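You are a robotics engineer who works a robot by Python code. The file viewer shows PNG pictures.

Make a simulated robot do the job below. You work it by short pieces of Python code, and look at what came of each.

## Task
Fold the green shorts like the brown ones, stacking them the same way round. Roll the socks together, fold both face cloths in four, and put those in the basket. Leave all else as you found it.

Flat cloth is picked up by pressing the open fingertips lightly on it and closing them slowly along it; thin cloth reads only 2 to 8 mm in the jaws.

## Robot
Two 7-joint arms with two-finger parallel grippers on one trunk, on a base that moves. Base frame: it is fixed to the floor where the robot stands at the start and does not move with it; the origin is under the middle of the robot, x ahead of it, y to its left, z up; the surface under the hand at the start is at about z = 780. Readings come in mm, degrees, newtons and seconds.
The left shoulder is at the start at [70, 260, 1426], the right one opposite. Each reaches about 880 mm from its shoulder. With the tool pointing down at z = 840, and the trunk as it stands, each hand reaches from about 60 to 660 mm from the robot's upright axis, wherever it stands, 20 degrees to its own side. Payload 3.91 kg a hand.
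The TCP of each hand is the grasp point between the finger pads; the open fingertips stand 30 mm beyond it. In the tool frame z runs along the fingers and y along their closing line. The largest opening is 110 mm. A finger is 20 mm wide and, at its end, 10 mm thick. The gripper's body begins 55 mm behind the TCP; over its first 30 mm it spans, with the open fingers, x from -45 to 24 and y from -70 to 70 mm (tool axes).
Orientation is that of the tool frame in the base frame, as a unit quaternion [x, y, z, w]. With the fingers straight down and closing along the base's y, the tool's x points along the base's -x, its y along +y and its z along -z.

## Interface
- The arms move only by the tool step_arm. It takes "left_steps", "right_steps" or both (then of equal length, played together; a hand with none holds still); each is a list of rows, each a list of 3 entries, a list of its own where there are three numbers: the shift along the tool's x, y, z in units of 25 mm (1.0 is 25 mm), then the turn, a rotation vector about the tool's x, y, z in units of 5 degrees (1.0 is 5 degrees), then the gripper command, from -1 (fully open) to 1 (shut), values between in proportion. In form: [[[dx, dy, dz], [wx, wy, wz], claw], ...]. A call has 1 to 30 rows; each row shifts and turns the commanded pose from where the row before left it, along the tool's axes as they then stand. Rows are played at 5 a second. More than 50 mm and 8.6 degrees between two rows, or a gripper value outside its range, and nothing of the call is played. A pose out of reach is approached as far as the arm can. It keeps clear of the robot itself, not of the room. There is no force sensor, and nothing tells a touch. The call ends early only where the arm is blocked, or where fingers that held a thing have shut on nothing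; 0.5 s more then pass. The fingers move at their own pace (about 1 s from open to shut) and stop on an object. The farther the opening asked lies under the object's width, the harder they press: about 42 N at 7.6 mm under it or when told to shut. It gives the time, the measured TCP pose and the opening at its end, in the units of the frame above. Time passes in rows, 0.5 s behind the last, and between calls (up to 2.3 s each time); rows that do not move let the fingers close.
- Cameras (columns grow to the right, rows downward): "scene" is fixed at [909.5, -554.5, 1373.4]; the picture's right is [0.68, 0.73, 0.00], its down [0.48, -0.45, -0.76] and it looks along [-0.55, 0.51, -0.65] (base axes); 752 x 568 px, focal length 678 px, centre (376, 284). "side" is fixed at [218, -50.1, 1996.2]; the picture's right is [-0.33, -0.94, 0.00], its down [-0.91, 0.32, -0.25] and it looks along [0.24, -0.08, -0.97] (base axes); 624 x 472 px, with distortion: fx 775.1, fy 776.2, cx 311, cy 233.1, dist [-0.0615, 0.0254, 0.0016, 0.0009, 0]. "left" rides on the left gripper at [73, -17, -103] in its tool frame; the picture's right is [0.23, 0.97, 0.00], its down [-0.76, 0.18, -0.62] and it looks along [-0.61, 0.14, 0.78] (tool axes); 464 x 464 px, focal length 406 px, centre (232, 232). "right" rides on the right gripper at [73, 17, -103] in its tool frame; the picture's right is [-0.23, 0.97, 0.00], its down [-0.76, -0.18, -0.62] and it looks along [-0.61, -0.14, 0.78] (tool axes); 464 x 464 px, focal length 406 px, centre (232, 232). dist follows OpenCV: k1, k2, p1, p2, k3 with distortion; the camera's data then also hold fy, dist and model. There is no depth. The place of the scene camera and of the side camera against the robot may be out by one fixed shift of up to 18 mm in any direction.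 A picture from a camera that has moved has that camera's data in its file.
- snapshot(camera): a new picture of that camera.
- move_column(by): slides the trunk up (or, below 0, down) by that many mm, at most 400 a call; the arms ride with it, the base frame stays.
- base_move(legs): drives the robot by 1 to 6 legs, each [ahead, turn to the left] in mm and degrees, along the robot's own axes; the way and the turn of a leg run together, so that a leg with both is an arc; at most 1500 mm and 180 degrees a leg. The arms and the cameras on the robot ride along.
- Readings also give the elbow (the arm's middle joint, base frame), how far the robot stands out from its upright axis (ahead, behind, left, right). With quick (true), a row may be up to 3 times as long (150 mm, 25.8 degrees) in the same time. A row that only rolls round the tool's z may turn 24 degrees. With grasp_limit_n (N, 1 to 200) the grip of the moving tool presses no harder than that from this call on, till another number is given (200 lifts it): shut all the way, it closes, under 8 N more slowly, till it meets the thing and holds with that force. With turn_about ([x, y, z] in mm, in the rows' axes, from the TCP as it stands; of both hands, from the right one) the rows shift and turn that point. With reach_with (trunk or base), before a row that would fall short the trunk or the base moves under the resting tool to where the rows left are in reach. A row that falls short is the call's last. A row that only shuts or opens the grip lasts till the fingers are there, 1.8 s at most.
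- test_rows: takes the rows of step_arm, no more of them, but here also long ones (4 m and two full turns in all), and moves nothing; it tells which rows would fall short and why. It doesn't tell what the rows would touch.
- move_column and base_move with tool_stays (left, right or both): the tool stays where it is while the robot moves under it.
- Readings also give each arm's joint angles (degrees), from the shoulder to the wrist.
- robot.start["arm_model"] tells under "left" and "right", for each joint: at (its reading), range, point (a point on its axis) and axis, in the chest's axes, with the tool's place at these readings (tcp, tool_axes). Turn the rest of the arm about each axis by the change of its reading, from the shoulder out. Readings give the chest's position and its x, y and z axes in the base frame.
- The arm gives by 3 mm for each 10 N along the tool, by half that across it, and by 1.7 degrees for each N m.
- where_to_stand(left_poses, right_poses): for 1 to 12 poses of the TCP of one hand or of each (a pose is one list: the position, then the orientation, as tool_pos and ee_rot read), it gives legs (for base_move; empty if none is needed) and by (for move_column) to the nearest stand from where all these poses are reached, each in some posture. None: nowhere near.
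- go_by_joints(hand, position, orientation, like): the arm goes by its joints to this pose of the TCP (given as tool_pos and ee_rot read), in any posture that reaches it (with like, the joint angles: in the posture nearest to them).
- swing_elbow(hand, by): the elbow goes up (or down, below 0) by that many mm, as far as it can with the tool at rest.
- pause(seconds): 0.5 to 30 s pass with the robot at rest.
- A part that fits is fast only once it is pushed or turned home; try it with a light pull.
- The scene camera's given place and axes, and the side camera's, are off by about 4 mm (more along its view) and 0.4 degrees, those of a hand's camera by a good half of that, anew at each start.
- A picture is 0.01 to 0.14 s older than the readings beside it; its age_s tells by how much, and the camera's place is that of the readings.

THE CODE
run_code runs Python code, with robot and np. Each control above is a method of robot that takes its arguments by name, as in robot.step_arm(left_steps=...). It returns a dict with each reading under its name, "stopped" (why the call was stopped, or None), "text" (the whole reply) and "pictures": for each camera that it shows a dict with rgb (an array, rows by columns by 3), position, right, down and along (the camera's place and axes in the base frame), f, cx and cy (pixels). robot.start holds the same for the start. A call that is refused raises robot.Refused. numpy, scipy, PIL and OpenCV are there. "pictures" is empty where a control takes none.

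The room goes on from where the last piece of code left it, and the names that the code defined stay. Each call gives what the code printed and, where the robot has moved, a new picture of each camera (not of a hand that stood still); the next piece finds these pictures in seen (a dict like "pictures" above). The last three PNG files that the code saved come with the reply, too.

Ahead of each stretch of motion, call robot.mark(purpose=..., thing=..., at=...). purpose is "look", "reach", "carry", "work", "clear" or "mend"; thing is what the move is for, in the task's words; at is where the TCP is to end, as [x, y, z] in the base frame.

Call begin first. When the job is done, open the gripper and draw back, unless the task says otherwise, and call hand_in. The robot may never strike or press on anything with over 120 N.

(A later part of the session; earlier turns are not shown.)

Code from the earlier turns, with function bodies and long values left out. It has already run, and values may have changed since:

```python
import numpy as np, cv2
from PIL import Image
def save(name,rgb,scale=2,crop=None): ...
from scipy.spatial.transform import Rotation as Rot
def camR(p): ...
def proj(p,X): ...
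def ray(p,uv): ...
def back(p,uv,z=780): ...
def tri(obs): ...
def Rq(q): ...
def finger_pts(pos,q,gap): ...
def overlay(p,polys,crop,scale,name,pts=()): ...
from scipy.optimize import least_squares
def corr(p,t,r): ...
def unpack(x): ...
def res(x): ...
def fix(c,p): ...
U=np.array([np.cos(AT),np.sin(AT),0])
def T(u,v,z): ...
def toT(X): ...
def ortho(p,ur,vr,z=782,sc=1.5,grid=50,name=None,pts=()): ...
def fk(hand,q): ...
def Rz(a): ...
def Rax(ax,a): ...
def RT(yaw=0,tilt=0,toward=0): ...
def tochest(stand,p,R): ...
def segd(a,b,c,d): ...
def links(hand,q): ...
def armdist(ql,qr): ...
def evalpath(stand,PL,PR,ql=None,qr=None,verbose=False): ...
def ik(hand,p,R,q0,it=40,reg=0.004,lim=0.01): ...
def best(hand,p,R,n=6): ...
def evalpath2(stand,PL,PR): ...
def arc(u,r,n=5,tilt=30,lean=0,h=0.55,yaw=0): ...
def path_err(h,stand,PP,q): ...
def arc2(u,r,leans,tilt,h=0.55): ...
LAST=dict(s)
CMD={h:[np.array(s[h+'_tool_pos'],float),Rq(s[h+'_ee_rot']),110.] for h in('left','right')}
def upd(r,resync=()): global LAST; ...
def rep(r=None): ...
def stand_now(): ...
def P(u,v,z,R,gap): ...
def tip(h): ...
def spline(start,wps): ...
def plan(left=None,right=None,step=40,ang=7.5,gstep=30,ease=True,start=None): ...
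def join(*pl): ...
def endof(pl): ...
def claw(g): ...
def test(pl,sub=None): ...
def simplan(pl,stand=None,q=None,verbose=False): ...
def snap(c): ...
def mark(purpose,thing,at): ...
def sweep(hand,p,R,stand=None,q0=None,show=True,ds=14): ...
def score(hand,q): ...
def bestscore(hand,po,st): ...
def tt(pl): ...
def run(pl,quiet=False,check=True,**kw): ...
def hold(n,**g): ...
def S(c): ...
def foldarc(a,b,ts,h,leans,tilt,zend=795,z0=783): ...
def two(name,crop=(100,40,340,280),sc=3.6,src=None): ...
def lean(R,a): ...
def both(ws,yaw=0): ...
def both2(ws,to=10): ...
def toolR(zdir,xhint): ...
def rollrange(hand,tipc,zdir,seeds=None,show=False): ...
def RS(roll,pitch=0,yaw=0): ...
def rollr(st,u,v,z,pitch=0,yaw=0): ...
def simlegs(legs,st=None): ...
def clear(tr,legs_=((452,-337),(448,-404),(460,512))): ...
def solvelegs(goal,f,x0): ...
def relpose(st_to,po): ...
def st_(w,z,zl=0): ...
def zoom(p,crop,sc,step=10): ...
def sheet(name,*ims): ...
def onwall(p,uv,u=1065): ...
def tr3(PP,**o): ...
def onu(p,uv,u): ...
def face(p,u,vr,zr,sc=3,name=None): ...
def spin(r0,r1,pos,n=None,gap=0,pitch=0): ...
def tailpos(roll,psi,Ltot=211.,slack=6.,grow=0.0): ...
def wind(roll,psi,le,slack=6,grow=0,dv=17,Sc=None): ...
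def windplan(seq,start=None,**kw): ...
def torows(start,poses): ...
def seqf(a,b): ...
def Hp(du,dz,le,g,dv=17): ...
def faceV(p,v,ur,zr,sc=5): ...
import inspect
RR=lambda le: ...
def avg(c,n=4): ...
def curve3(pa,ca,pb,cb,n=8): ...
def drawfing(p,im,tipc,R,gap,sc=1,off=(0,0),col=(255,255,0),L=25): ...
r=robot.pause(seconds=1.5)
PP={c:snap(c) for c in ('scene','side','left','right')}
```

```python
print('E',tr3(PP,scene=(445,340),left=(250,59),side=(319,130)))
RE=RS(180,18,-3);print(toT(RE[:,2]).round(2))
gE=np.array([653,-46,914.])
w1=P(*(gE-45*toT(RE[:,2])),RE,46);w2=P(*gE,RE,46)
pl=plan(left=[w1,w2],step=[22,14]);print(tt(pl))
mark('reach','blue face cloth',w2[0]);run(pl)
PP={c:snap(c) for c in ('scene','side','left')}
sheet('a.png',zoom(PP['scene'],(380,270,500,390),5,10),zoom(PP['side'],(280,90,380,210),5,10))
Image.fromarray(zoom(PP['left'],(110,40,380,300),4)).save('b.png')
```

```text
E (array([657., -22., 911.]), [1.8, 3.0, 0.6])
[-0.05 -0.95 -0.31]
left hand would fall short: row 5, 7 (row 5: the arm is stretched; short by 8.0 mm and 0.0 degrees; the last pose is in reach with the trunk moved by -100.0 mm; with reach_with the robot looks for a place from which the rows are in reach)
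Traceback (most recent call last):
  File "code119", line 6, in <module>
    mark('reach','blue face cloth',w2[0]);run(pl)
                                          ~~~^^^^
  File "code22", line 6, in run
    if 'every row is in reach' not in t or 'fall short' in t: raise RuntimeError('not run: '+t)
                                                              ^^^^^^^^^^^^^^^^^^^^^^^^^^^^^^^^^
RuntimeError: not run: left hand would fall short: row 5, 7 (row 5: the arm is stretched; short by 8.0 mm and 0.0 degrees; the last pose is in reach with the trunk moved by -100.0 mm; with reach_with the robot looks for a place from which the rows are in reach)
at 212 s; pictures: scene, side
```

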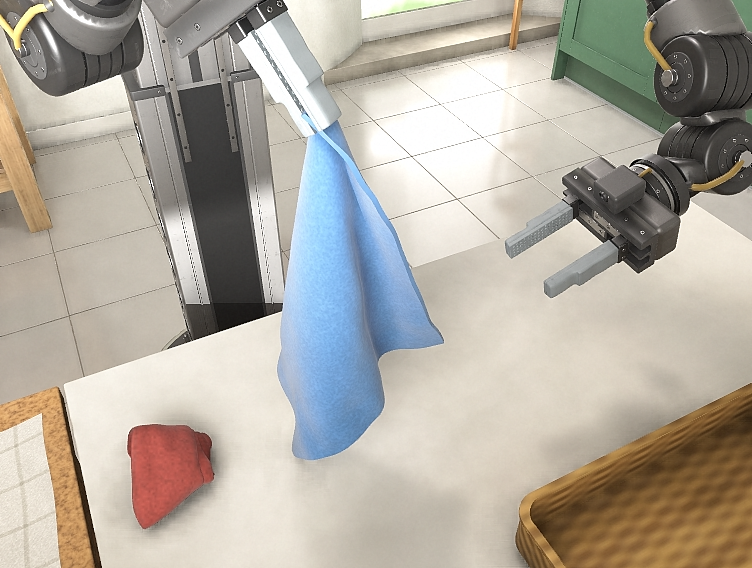

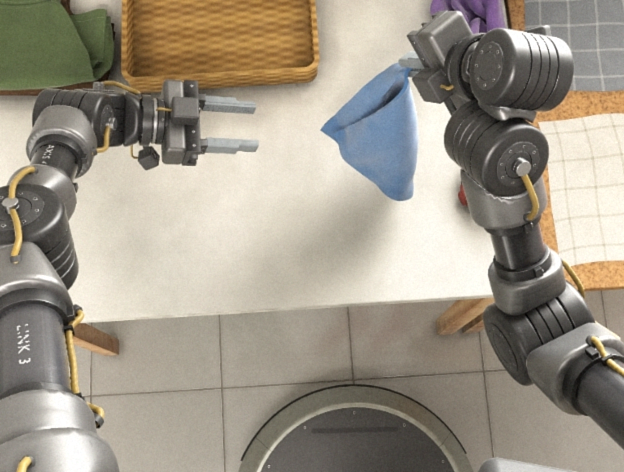

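```python
RE=RS(180,19,4);print(toT(RE[:,2]).round(2))
gE=np.array([652,-42,914.])
w1=P(*(gE-45*toT(RE[:,2])),RE,46);w2=P(*gE,RE,46)
pl=plan(left=[w1,w2],step=[22,14]);print(tt(pl))
mark('reach','blue face cloth',w2[0]);run(pl)
PP={c:snap(c) for c in ('scene','side','left')}
sheet('a.png',zoom(PP['scene'],(380,270,500,390),5,10),zoom(PP['side'],(280,90,380,210),5,10))
Image.fromarray(zoom(PP['left'],(110,40,380,300),4)).save('b.png')
```

```text
[ 0.07 -0.94 -0.33]
every row is in reach
left tip(u,v,z) [652.3 -42.  914.5] err [0.4 0.  0.4] angerr 0.4 gap 47.0 q [ 52.  12. -88.  27. -24.  56.  31.] elbow [ 421.  225. 1193.]
right tip(u,v,z) [ 640.1 -125.  1147.7] err [ 0.  -0.1 -0.4] angerr 0.3 gap 2.6 q [  31.  -13.  -20.  106.   31. -106. -132.] elbow [ 317. -245. 1125.]
t 213.7 stand [ 39. -69.] -2.2 chest z 1425.3 stopped None
at 214 s; pictures: scene, left, side, a.png, b.png
```

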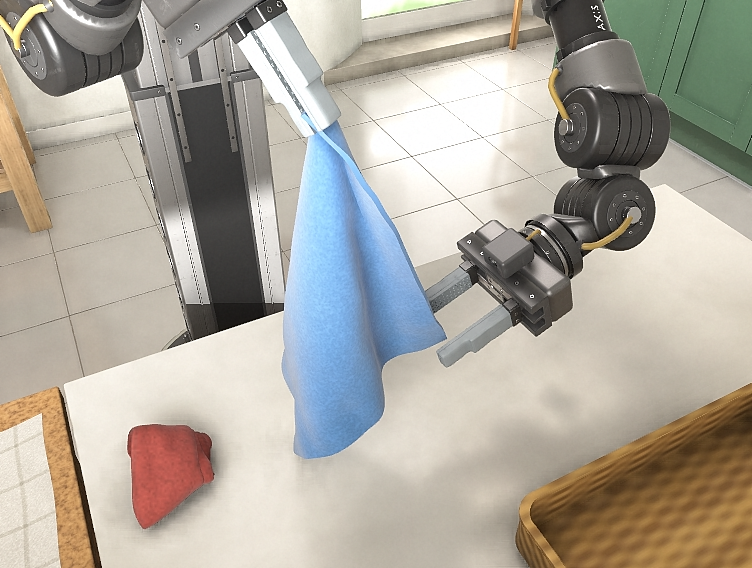

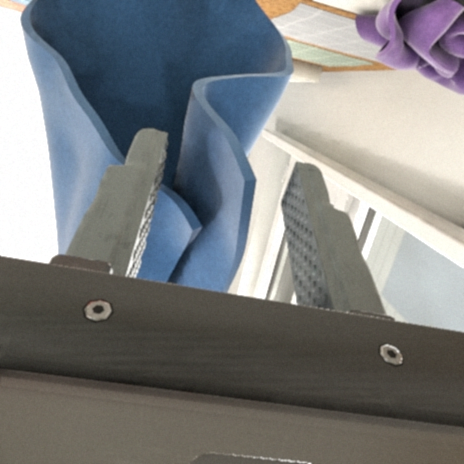

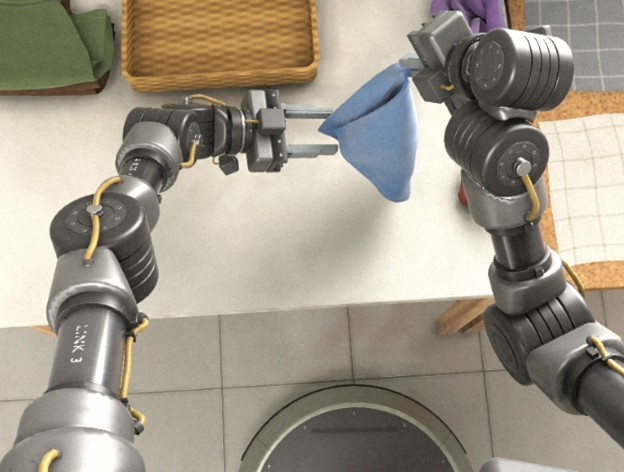

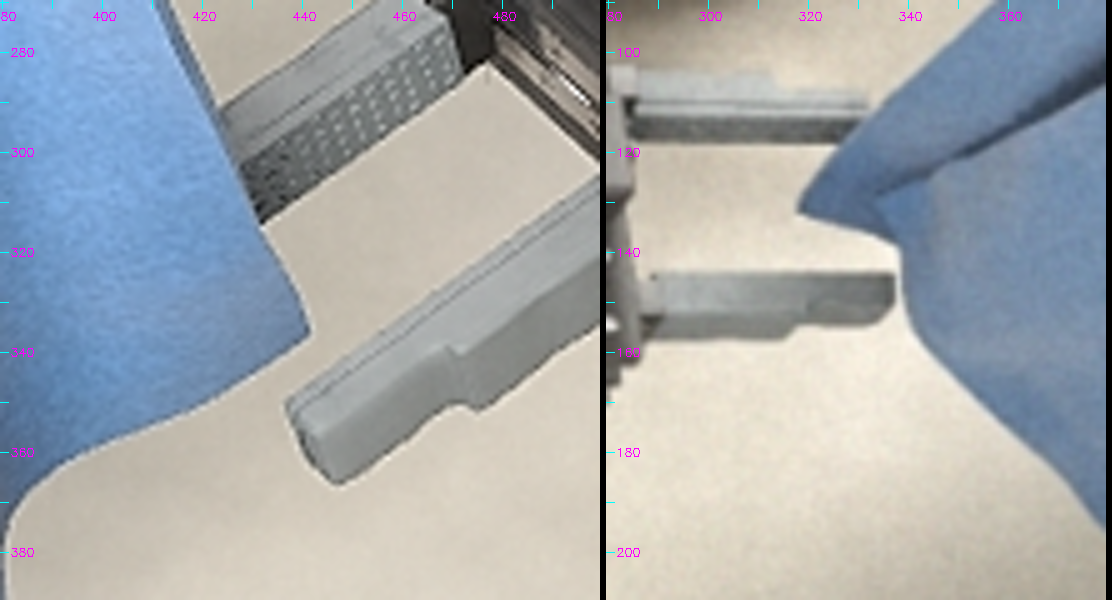

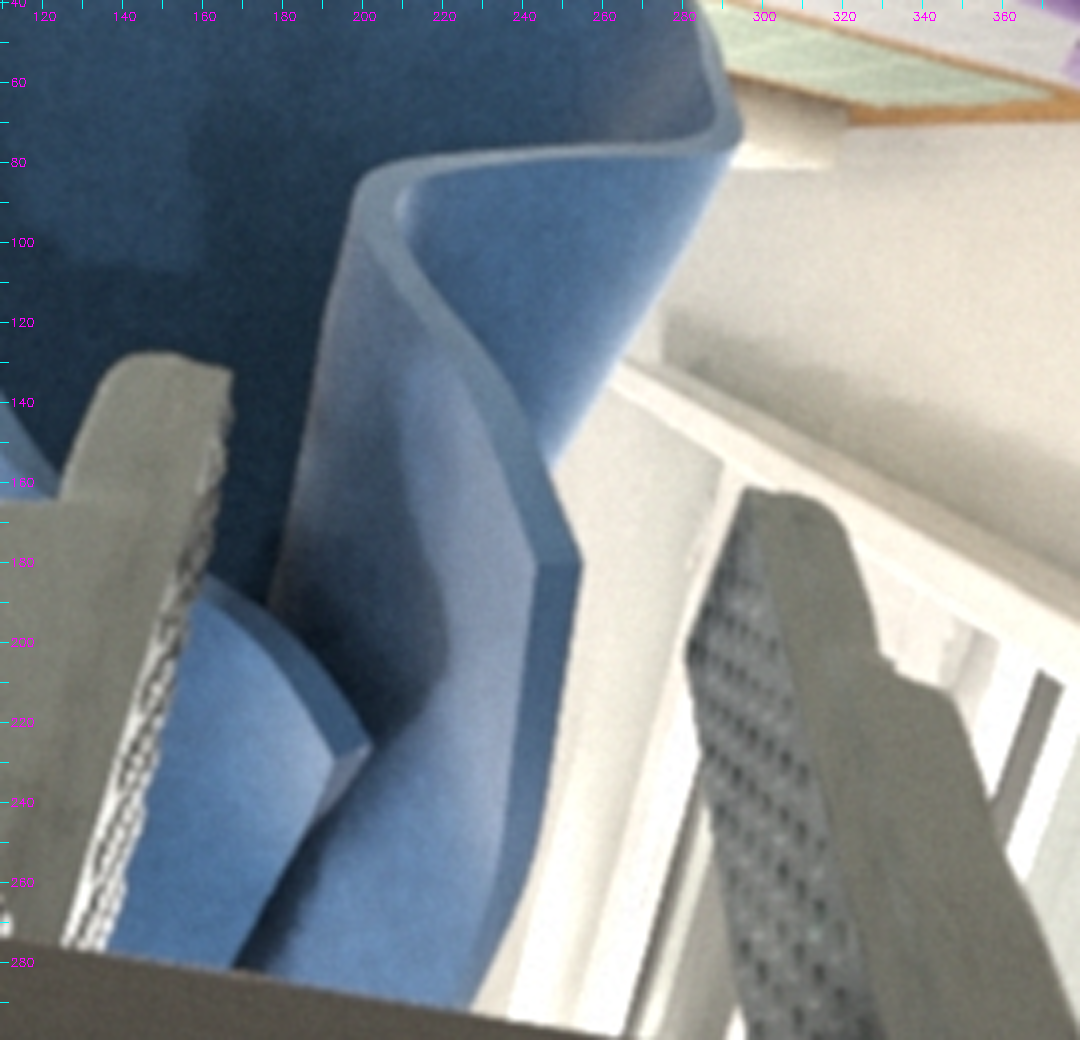

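```python
w3=P(*(gE+2*toT(RE[:,2])+[1,0,0]),RE,0)
pl=join(plan(left=[w3],gstep=16,ease=False),{'left':[w3]})
mark('reach','blue face cloth',w3[0]);run(pl)
PP={c:snap(c) for c in ('scene','side','left')}
sheet('a.png',zoom(PP['scene'],(380,270,500,390),5,10),zoom(PP['left'],(130,80,330,280),3))
```

```text
left tip(u,v,z) [653.5 -43.9 913.6] err [0.3 0.  0.2] angerr 0.2 gap 2.9 q [ 52.  12. -88.  27. -24.  56.  31.] elbow [ 421.  222. 1193.]
right tip(u,v,z) [ 640.  -124.9 1147.7] err [ 0.   0.  -0.4] angerr 0.3 gap 2.6 q [  31.  -13.  -20.  106.   31. -106. -132.] elbow [ 317. -245. 1125.]
t 217.4 stand [ 39. -69.] -2.2 chest z 1425.3 stopped None
at 217 s; pictures: scene, left, side, a.png
```

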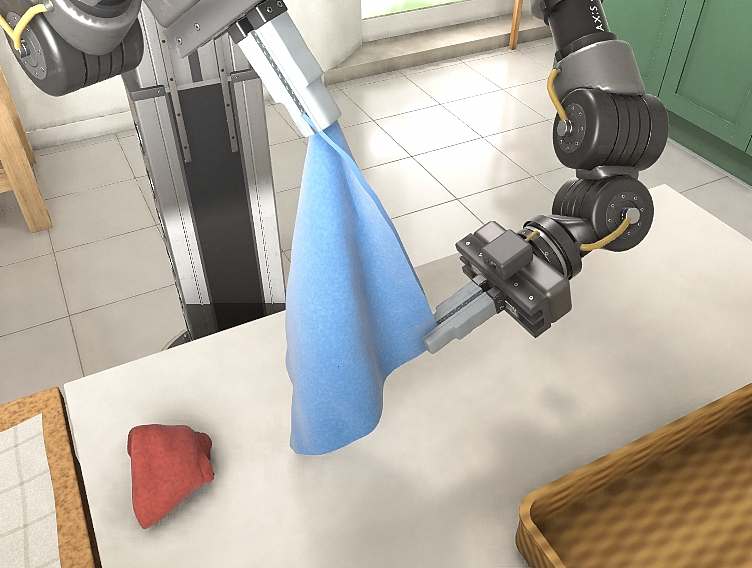

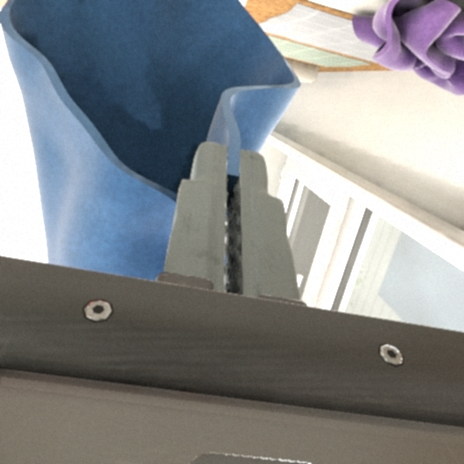

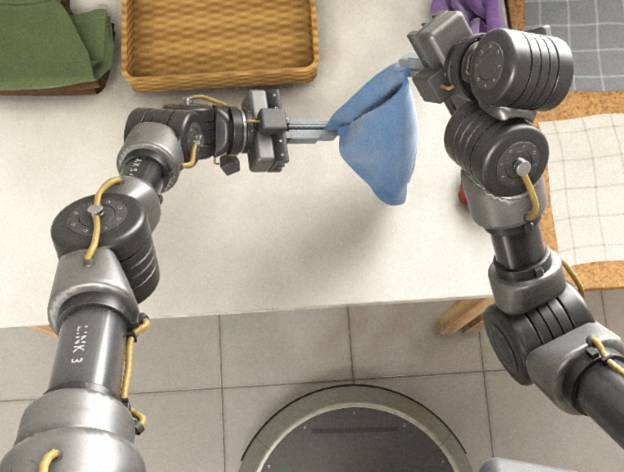

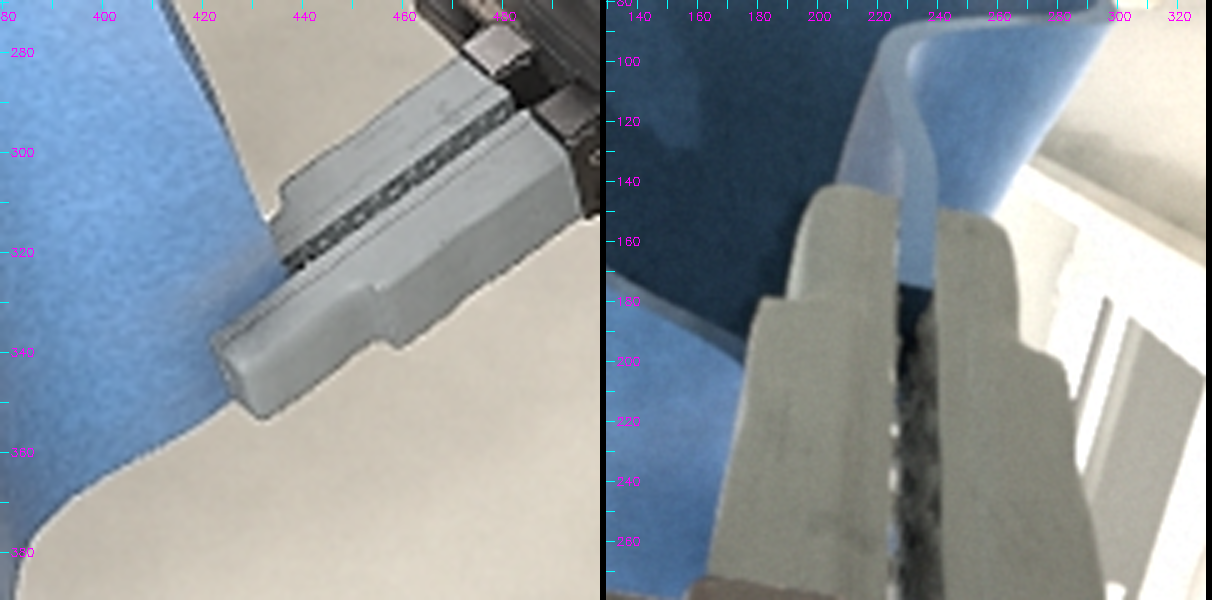

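```python
from scipy.spatial.transform import Slerp
def sl(Ra,Rb,t): return Slerp([0,1],Rot.from_matrix([Ra,Rb]))([t]).as_matrix()[0]
def spreadplan(M1,d1,RLf,RRs,nseg=4,dmid=232,step=25,ang=6):
    a=tip('right');b=tip('left');M0=(a+b)/2;e0=(b-a)/np.linalg.norm(b-a);d0=np.linalg.norm(b-a);e1=np.array([0,1.,0])
    wl=[];wr=[];RL0=CMD['left'][1]
    for k in range(1,nseg+1):
        t=k/nseg;om=np.arccos(e0@e1);e=(np.sin((1-t)*om)*e0+np.sin(t*om)*e1)/np.sin(om)
        d=d1 if k==nseg else dmid;M=M0+(np.array(M1)-M0)*t
        wl.append(P(*(M+e*d/2),sl(RL0,RLf,t),0));wr.append(P(*(M-e*d/2),RRs[k-1],0))
    return plan(left=wl,right=wr,step=step,ang=ang)
RLf=Rax(U,-15)@lean(RT(-90),12);print(toT(RLf[:,2]).round(2))
R00=CMD['right'][1]
for ywf in (215,235,255):
    Rf=RT(ywf,68,-95)
    RRs=[sl(R00,Rf,t) for t in (.25,.5,.75,1)]
    pl=spreadplan((705,70,1075),240,RLf,RRs)
    sp=simplan(pl);print(ywf,len(pl['left']),tt(pl),sp[:2],sp[2]['left'].round(),sp[2]['right'].round())
```

```text
[ 0.21 -0.25 -0.94]
215 16 right hand would fall short: row 4, 5, 6, 7, 8, 9, 10, 11, 12, 13, 14, 15, 16 (row 4: the arm would meet the robot's body; short by 7.0 mm and 6.0 degrees; another posture of the arm reaches the last pose; with reach_with the robot looks for a place from which the rows are in reach) (97, 327) [  87.   38. -100.   76.  -59.    4.   43.] [  64.    7.  -64.   34.  -55.   32. -108.]
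235 19 right hand would fall short: row 4, 5, 6, 7, 8, 9, 10, 11, 12, 13, 14, 15, 16, 17, 18, 19 (row 4: the arm would meet the robot's body; short by 5.0 mm and 6.0 degrees; another posture of the arm reaches the last pose; with reach_with the robot looks for a place from which the rows are in reach) (82, 321) [  87.   38. -100.   76.  -59.    4.   43.] [  65.    9.  -72.   40.  -47.   36. -119.]
255 21 right hand would fall short: row 4, 5, 6, 7, 8, 9, 10, 11, 12, 13, 14, 15, 16, 17, 18, 19, 20, 21 (row 4: the arm would meet the robot's body; short by 5.0 mm and 6.0 degrees; another posture of the arm reaches the last pose; with reach_with the robot looks for a place from which the rows are in reach) (64, 324) [  87.   38. -100.   76.  -59.    4.   43.] [  66.   11.  -82.   45.  -36.   38. -129.]
at 217 s; pictures: scene, side
```

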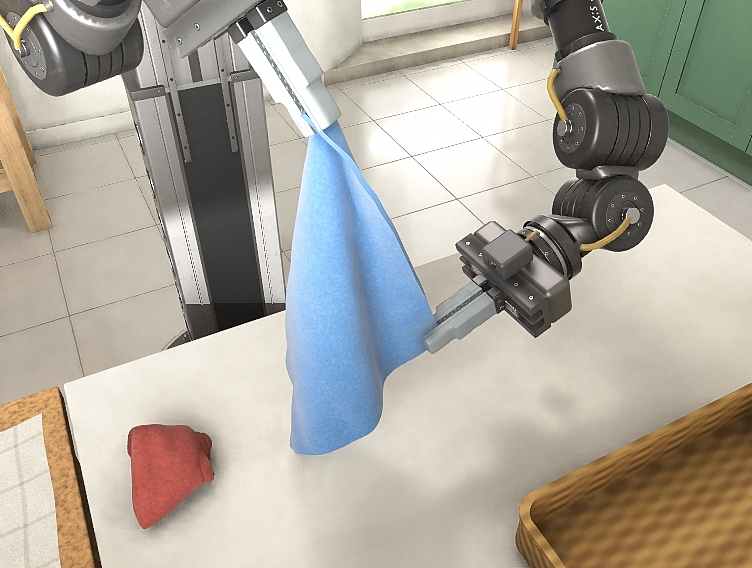

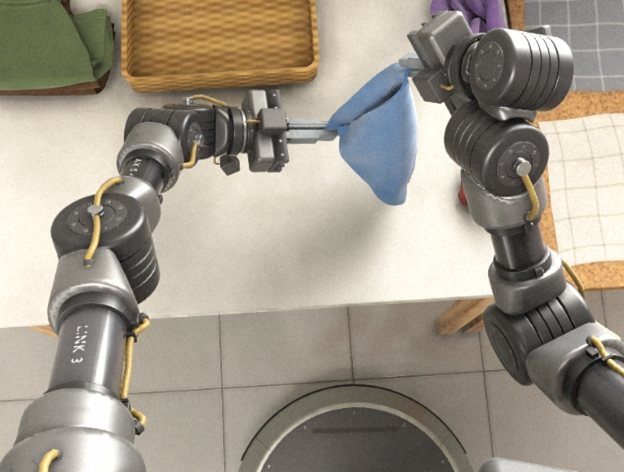

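```python
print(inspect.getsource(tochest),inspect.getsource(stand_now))
def fromchest(stand,p,R):
    o,Ro=tochest(stand,np.zeros(3),np.eye(3))
    return Ro.T@(p-o),Ro.T@R
def orient_for(hand,tp,qn,w=np.array([1,1,1,1,2,3,2.])):
    st_=stand_now();tc,_=tochest(st_,T(*tp),np.eye(3))
    def f(q):
        p,R,_,_=fk(hand,q);return np.r_[(p+30*R[:,2]-tc)*3,(q-qn)*w]
    q=least_squares(f,qn).x;p,R,_,_=fk(hand,q)
    return fromchest(st_,p,R)[1],q
def spreadpts(M1,d1,n,dmid=232):
    a=tip('right');b=tip('left');M0=(a+b)/2;e0=(b-a)/np.linalg.norm(b-a);e1=np.array([0,1.,0]);o=[]
    for k in range(1,n+1):
        t=k/n;om=np.arccos(e0@e1);e=(np.sin((1-t)*om)*e0+np.sin(t*om)*e1)/np.sin(om)
        d=d1 if k==n else dmid;M=M0+(np.array(M1)-M0)*t;o.append((M+e*d/2,M-e*d/2))
    return o
q0=np.array(LAST['right_joint angles'],float)
pts=spreadpts((690,70,1075),240,6)
Rf=RT(235,68,-100)
qf=ik('right',*tochest(stand_now(),*P(*pts[-1][1],Rf,0)[:2]),[65,9,-72,40,-47,36,-119])[0];print(qf.round())
RRs=[]
for k,(l_,r_) in enumerate(pts):
    t=(k+1)/6;R_,q_=orient_for('right',r_,q0+(qf-q0)*t);RRs.append(R_)
    print(r_.round(),q_.round(),'z',toT(R_[:,2]).round(2),'y',toT(R_[:,1]).round(2))
RL0=CMD['left'][1]
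pl=plan(left=[P(*p[0],sl(RL0,RLf,(k+1)/6),0) for k,p in enumerate(pts)],right=[P(*p[1],R_,0) for p,R_ in zip(pts,RRs)],step=25,ang=7)
print(len(pl['left']),tt(pl),simplan(pl)[:2])
```

```text
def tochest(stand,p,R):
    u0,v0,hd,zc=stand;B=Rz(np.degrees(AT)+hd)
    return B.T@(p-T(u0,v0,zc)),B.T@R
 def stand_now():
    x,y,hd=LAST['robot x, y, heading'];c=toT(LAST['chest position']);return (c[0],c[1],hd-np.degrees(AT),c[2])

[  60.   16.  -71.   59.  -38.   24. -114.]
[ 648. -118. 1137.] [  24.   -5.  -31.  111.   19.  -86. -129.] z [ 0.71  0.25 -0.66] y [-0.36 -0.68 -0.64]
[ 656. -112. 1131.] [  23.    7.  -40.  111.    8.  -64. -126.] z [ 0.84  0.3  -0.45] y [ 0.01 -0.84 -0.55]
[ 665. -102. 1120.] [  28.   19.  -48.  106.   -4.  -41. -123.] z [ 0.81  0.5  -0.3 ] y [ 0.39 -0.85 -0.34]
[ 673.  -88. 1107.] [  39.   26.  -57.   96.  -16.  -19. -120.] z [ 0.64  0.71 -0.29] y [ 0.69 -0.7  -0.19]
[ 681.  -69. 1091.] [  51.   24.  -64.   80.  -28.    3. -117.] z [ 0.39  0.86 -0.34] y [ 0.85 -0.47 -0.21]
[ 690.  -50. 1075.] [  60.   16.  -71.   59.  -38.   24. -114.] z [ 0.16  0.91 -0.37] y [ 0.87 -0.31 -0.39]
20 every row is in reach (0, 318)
at 217 s; pictures: scene, side
```

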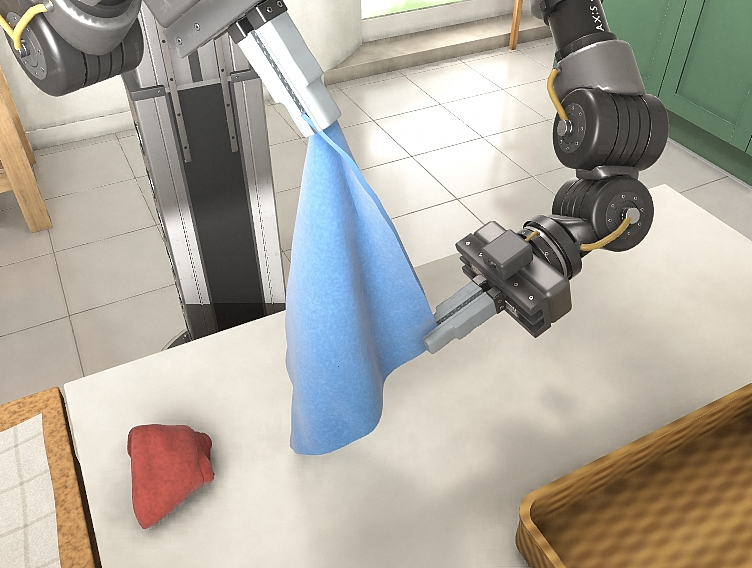

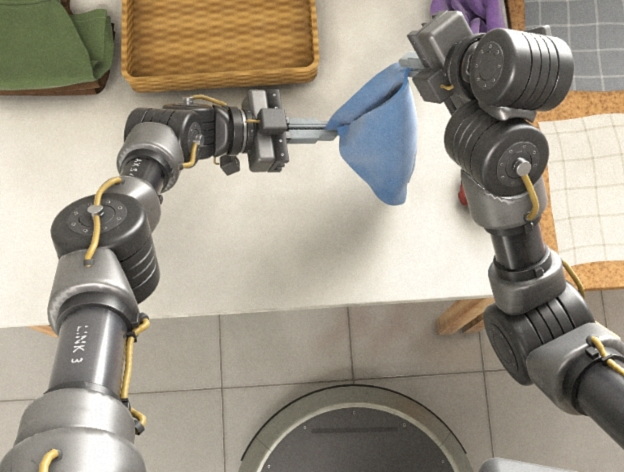

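```python
RLf=Rax(U,-6)@lean(RT(-90),12)
pl=plan(left=[P(*p[0],sl(RL0,RLf,(k+1)/6),0) for k,p in enumerate(pts)],right=[P(*p[1],R_,0) for p,R_ in zip(pts,RRs)],step=22,ang=6.5)
mark('work','blue face cloth',pl['left'][-1][0]);run(pl)
PP={c:snap(c) for c in ('scene','side','left','right')}
```

```text
left tip(u,v,z) [ 689.4  190.5 1075.1] err [-0.7  0.6  0.1] angerr 0.3 gap 2.9 q [ 86.  36. -95.  80. -69.  -7.  46.] elbow [ 453.  374. 1398.]
right tip(u,v,z) [ 690.   -50.1 1074.9] err [-0.  -0.   0.1] angerr 0.4 gap 2.6 q [  52.    6.  -32.   46.  -67.    3. -142.] elbow [ 413. -368. 1212.]
t 222.4 stand [ 39. -69.] -2.2 chest z 1425.3 stopped None
at 223 s; pictures: scene, right, left, side
```

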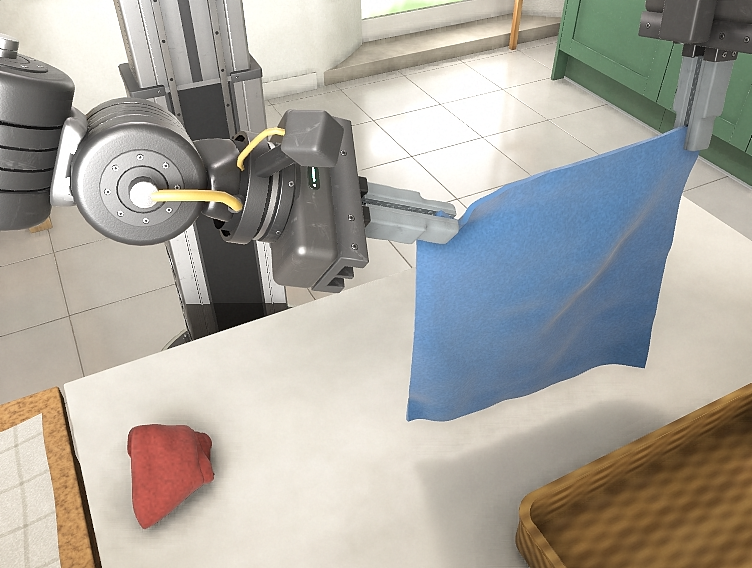

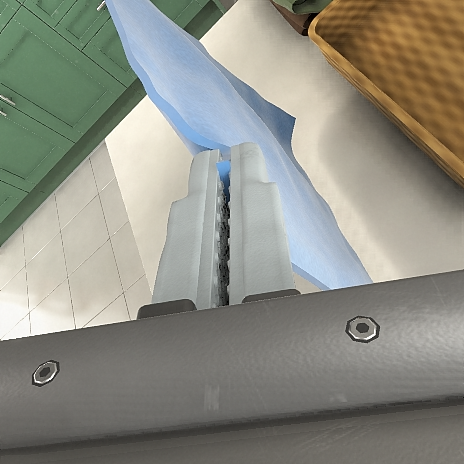

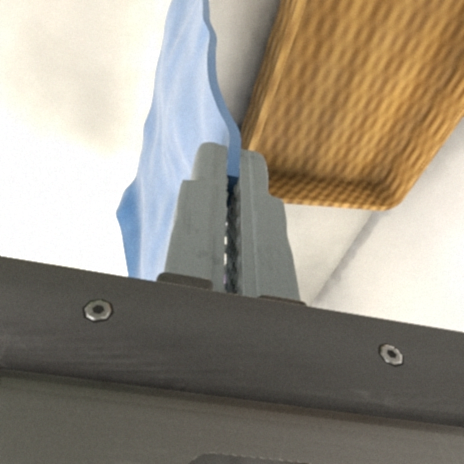

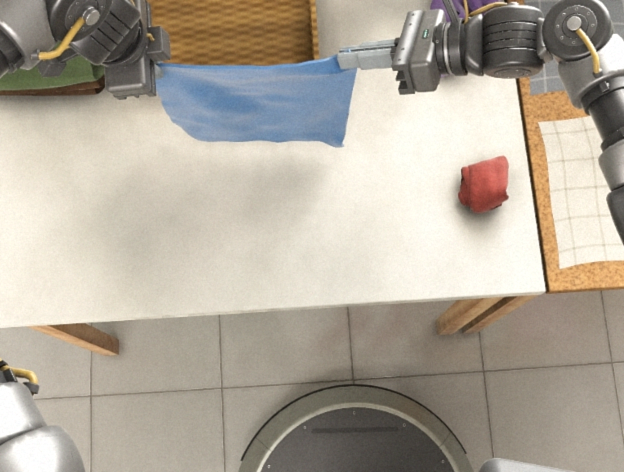

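```python
PP={c:snap(c) for c in ('scene','side','left','right')}
Image.fromarray(face(PP['scene'],690,(-110,250),(780,1120),3)).save('a.png')
sheet('b.png',zoom(PP['scene'],(380,120,720,440),2.4,20),zoom(PP['side'],(130,30,390,170),3,20))
```

```text
at 225 s; pictures: a.png, b.png
```

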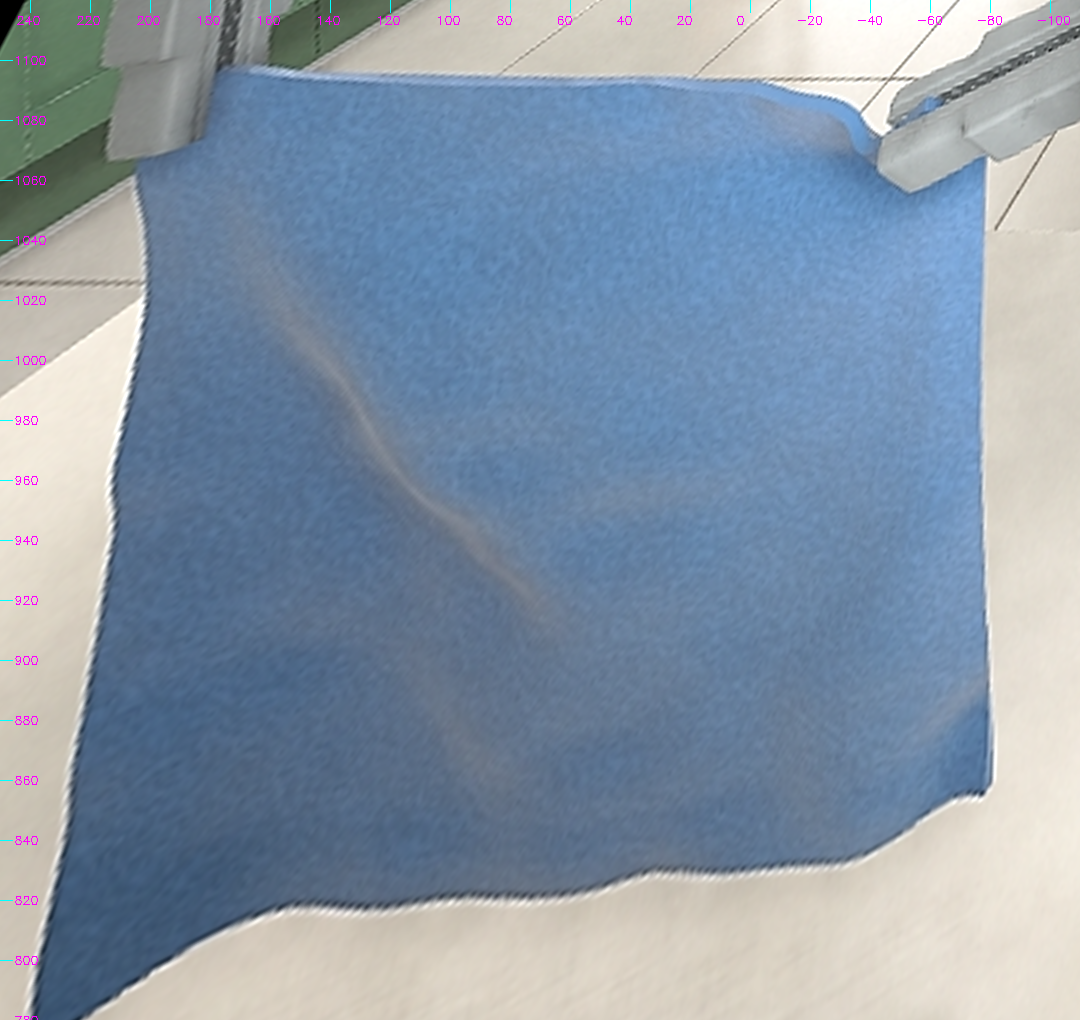

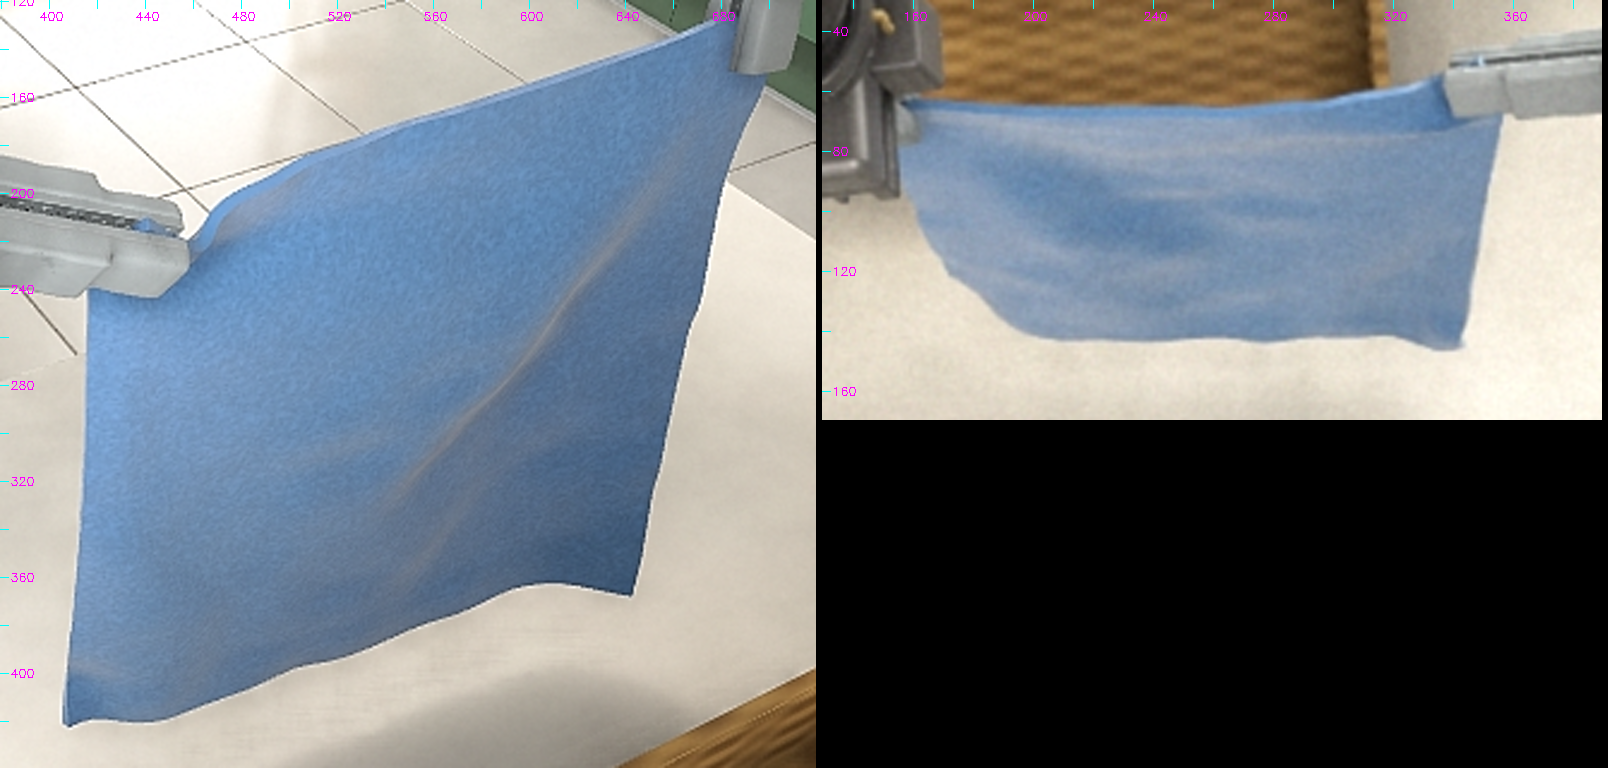

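```python
path=[(722,1048),(650,1012),(555,960),(470,905)]
vr,vl=-48,194
RRa=[RT(238,72,-100),RT(240,72,-100),RT(238,70,-100),RT(228,66,-100)]
RLa=[Rax(U,-5)@lean(RT(-90),a) for a in (14,16,14,6)]
pl=plan(left=[P(u_,vl,z_,R_,0) for (u_,z_),R_ in zip(path,RLa)],right=[P(u_,vr,z_,R_,0) for (u_,z_),R_ in zip(path,RRa)],step=[9,17,19,17])
print(len(pl['left']),tt(pl),simplan(pl)[:2])
mark('work','blue face cloth',pl['left'][-1][0]);run(pl)
PP={c:snap(c) for c in ('scene','side','left','right')}
sheet('a.png',ortho(PP['scene'],(420,780),(-130,270),z=783,sc=2,grid=20),ortho(PP['side'],(420,780),(-130,270),z=783,sc=2,grid=20))
```

```text
23 every row is in reach (0, 345)
left tip(u,v,z) [470.  194.3 904.9] err [-0.2  0.2 -0.1] angerr 0.3 gap 2.9 q [  64.   46. -103.  109.  -56.  -30.   57.] elbow [ 384.  432. 1294.]
right tip(u,v,z) [469.8 -47.4 904.7] err [-0.2  0.6 -0.3] angerr 0.3 gap 2.6 q [  19.   20.  -48.   82.  -43.    1. -133.] elbow [ 236. -444. 1088.]
t 230.4 stand [ 39. -69.] -2.2 chest z 1425.0 stopped None
at 231 s; pictures: scene, right, left, side, a.png
```

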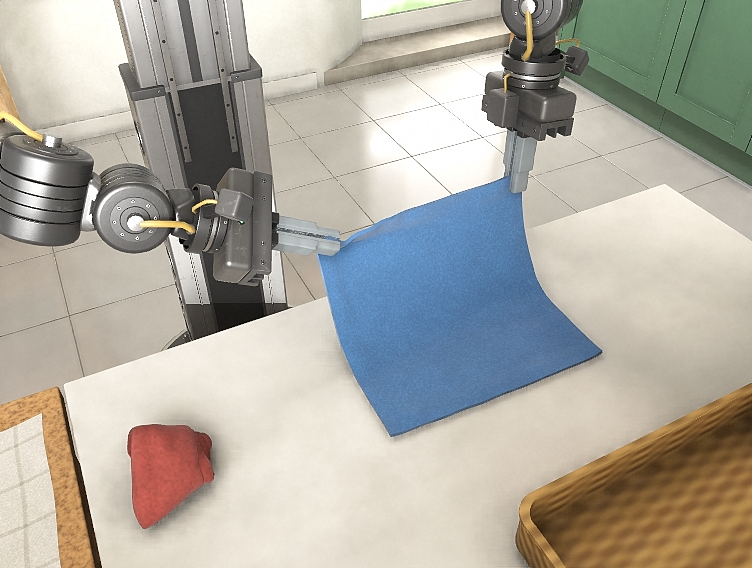

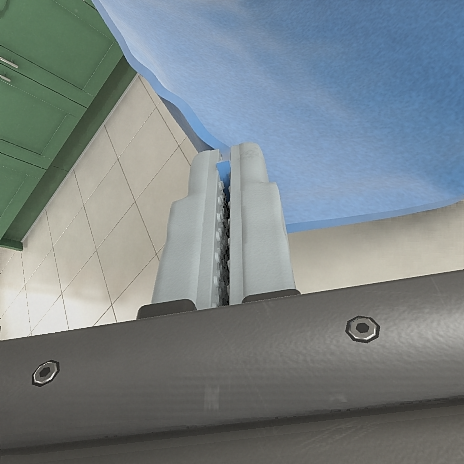

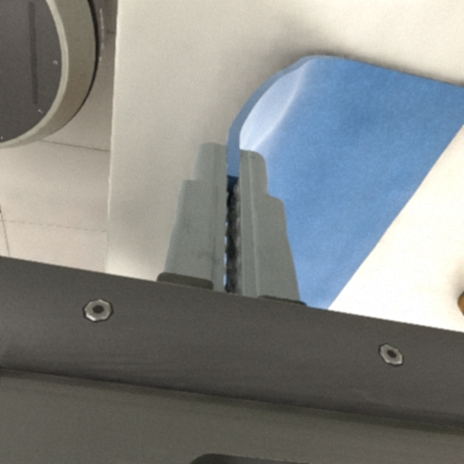

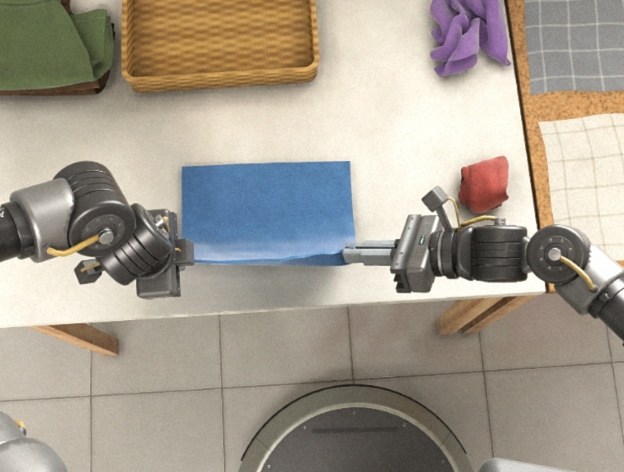

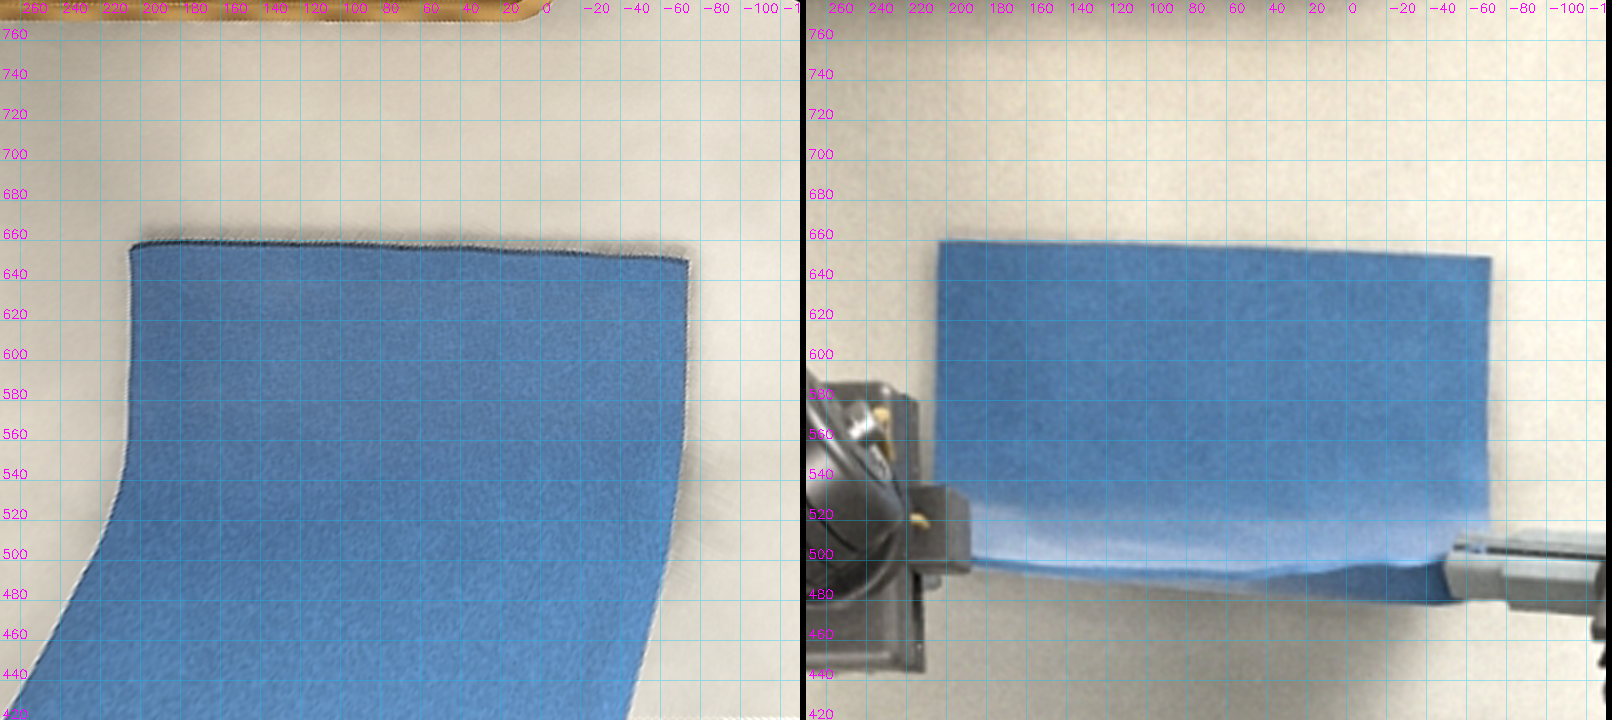

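```python
RLe=lean(RT(-90),-28);RRe=RT(164,45,-106)
wl=[P(525,194,900,lean(RT(-90),-3),0),P(585,194,880,lean(RT(-90),-14),0),P(625,194,836,lean(RT(-90),-24),0),P(640,194,793,RLe,0)]
wr=[P(527,-49,900,RT(215,63,-100),0),P(588,-51,880,RT(195,57,-102),0),P(630,-53,837,RT(175,50,-105),0),P(647,-54,796,RRe,0)]
pl=plan(left=wl,right=wr,step=[20,20,16,10]);st_=list(stand_now())
for dz in (-80,-120,-160,-200):
    s2=(st_[0],st_[1],st_[2],st_[3]+dz);sp=simplan(pl,s2);print(dz,sp[:2],sp[2]['left'].round(),sp[2]['right'].round())
```

```text
-80 (41, 319) [  71.    4. -145.   25.  -60.   51.   37.] [ 48.   4. -61.  39. -45.  -0. -70.]
-120 (33, 318) [  75.    4. -145.   27.  -64.   53.   34.] [ 49.   9. -62.  52. -47.  -5. -61.]
-160 (26, 318) [  79.    4. -145.   29.  -69.   54.   32.] [ 52.  12. -65.  61. -49.  -7. -52.]
-200 (21, 318) [  83.    4. -145.   32.  -73.   56.   29.] [ 56.  15. -69.  69. -49.  -7. -43.]
at 231 s; pictures: none, as the robot has not moved
```

```python
def foldpl(le):
    RLe=lean(RT(-90),-le)
    wl=[P(525,194,900,lean(RT(-90),-.1*le),0),P(585,194,880,lean(RT(-90),-.5*le),0),P(625,194,836,lean(RT(-90),-.85*le),0),P(640,194,793,RLe,0)]
    return plan(left=wl,right=wr,step=[20,20,16,10])
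for le in (15,25):
  for du,dz in ((0,-150),(80,0),(80,-80),(120,0),(120,-60),(150,0)):
    s2=(st_[0]+du,st_[1],st_[2],st_[3]+dz);sp=simplan(foldpl(le),s2)
    e0=[int(ik(h,*tochest(s2,*CMD[h][:2]),LAST[h+'_joint angles'])[0][3]) for h in ('left','right')]
    print(le,du,dz,sp[:2],e0,sp[2]['left'].round(),sp[2]['right'].round())
```

```text
15 0 -150 (0, 319) [128, 109] [  79.    9. -130.   34.  -68.   35.   32.] [ 51.  11. -64.  59. -49.  -7. -55.]
15 80 0 (0, 319) [121, 95] [  60.    9. -118.   26.  -62.   20.   28.] [ 34.   6. -56.  44. -40.  -5. -80.]
15 80 -80 (0, 319) [134, 110] [  72.   21. -116.   58.  -65.   12.   42.] [ 35.  13. -54.  68. -46. -16. -65.]
15 120 0 (0, 319) [126, 100] [  60.   20. -109.   50.  -62.    5.   36.] [ 27.   9. -53.  57. -39. -12. -79.]
15 120 -60 (0, 319) [137, 112] [  68.   25. -113.   67.  -63.    5.   46.] [ 28.  14. -52.  73. -44. -20. -68.]
15 150 0 (0, 319) [130, 103] [  59.   24. -108.   61.  -61.   -1.   41.] [ 23.  12. -52.  65. -38. -16. -78.]
25 0 -150 (19, 318) [128, 109] [  78.    4. -145.   28.  -66.   53.   33.] [ 51.  11. -64.  59. -48.  -6. -54.]
25 80 0 (16, 320) [121, 95] [  61.    3. -145.   21.  -53.   47.   40.] [ 34.   6. -56.  44. -39.  -5. -79.]
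25 80 -80 (0, 321) [134, 110] [  70.    7. -134.   32.  -68.   40.   33.] [ 35.  13. -55.  68. -46. -16. -65.]
25 120 0 (0, 321) [126, 100] [  60.    4. -140.   24.  -58.   42.   37.] [ 27.  10. -53.  57. -39. -12. -78.]
25 120 -60 (0, 321) [137, 112] [  69.   15. -123.   48.  -67.   24.   38.] [ 28.  14. -52.  73. -44. -20. -68.]
25 150 0 (0, 321) [130, 103] [  60.   13. -119.   38.  -66.   21.   33.] [ 23.  12. -52.  65. -38. -15. -78.]
at 231 s; pictures: none, as the robot has not moved
```

```python
mark('work','blue face cloth',P(640,194,793,RLe,0)[0])
r=robot.base_move(legs=[[148,0]],tool_stays='both');upd(r,['left','right']);rep()
pl=foldpl(25);print(tt(pl))
run(pl)
PP={c:snap(c) for c in ('scene','side','left','right')}
sheet('a.png',ortho(PP['scene'],(460,740),(-130,270),z=786,sc=2.5,grid=20))
sheet('b.png',zoom(PP['scene'],(300,250,660,480),3.5,20))
```

```text
left tip(u,v,z) [469.3 194.4 904.6] err [0. 0. 0.] angerr 0.0 gap 2.9 q [  54.   53. -108.  130.  -54.  -50.   65.] elbow [ 481.  458. 1268.]
right tip(u,v,z) [469.5 -47.8 905.2] err [0. 0. 0.] angerr 0.0 gap 2.6 q [   0.   26.  -50.  102.  -34.   -9. -137.] elbow [ 265. -482. 1075.]
t 234.6 stand [189. -71.] -2.4 chest z 1425.1 stopped None
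every row is in reach
left tip(u,v,z) [639.7 194.1 792.6] err [-0.4  0.  -0.3] angerr 0.4 gap 2.9 q [  59.   13. -115.   36.  -68.   18.   30.] elbow [ 587.  230. 1220.]
right tip(u,v,z) [646.8 -54.2 796.1] err [-0.2 -0.2  0.1] angerr 0.1 gap 2.6 q [ 19.   7. -40.  63. -43. -21. -87.] elbow [ 395. -371. 1076.]
t 238.5 stand [188. -71.] -2.4 chest z 1424.7 stopped None
at 239 s; pictures: scene, right, left, side, a.png, b.png
```

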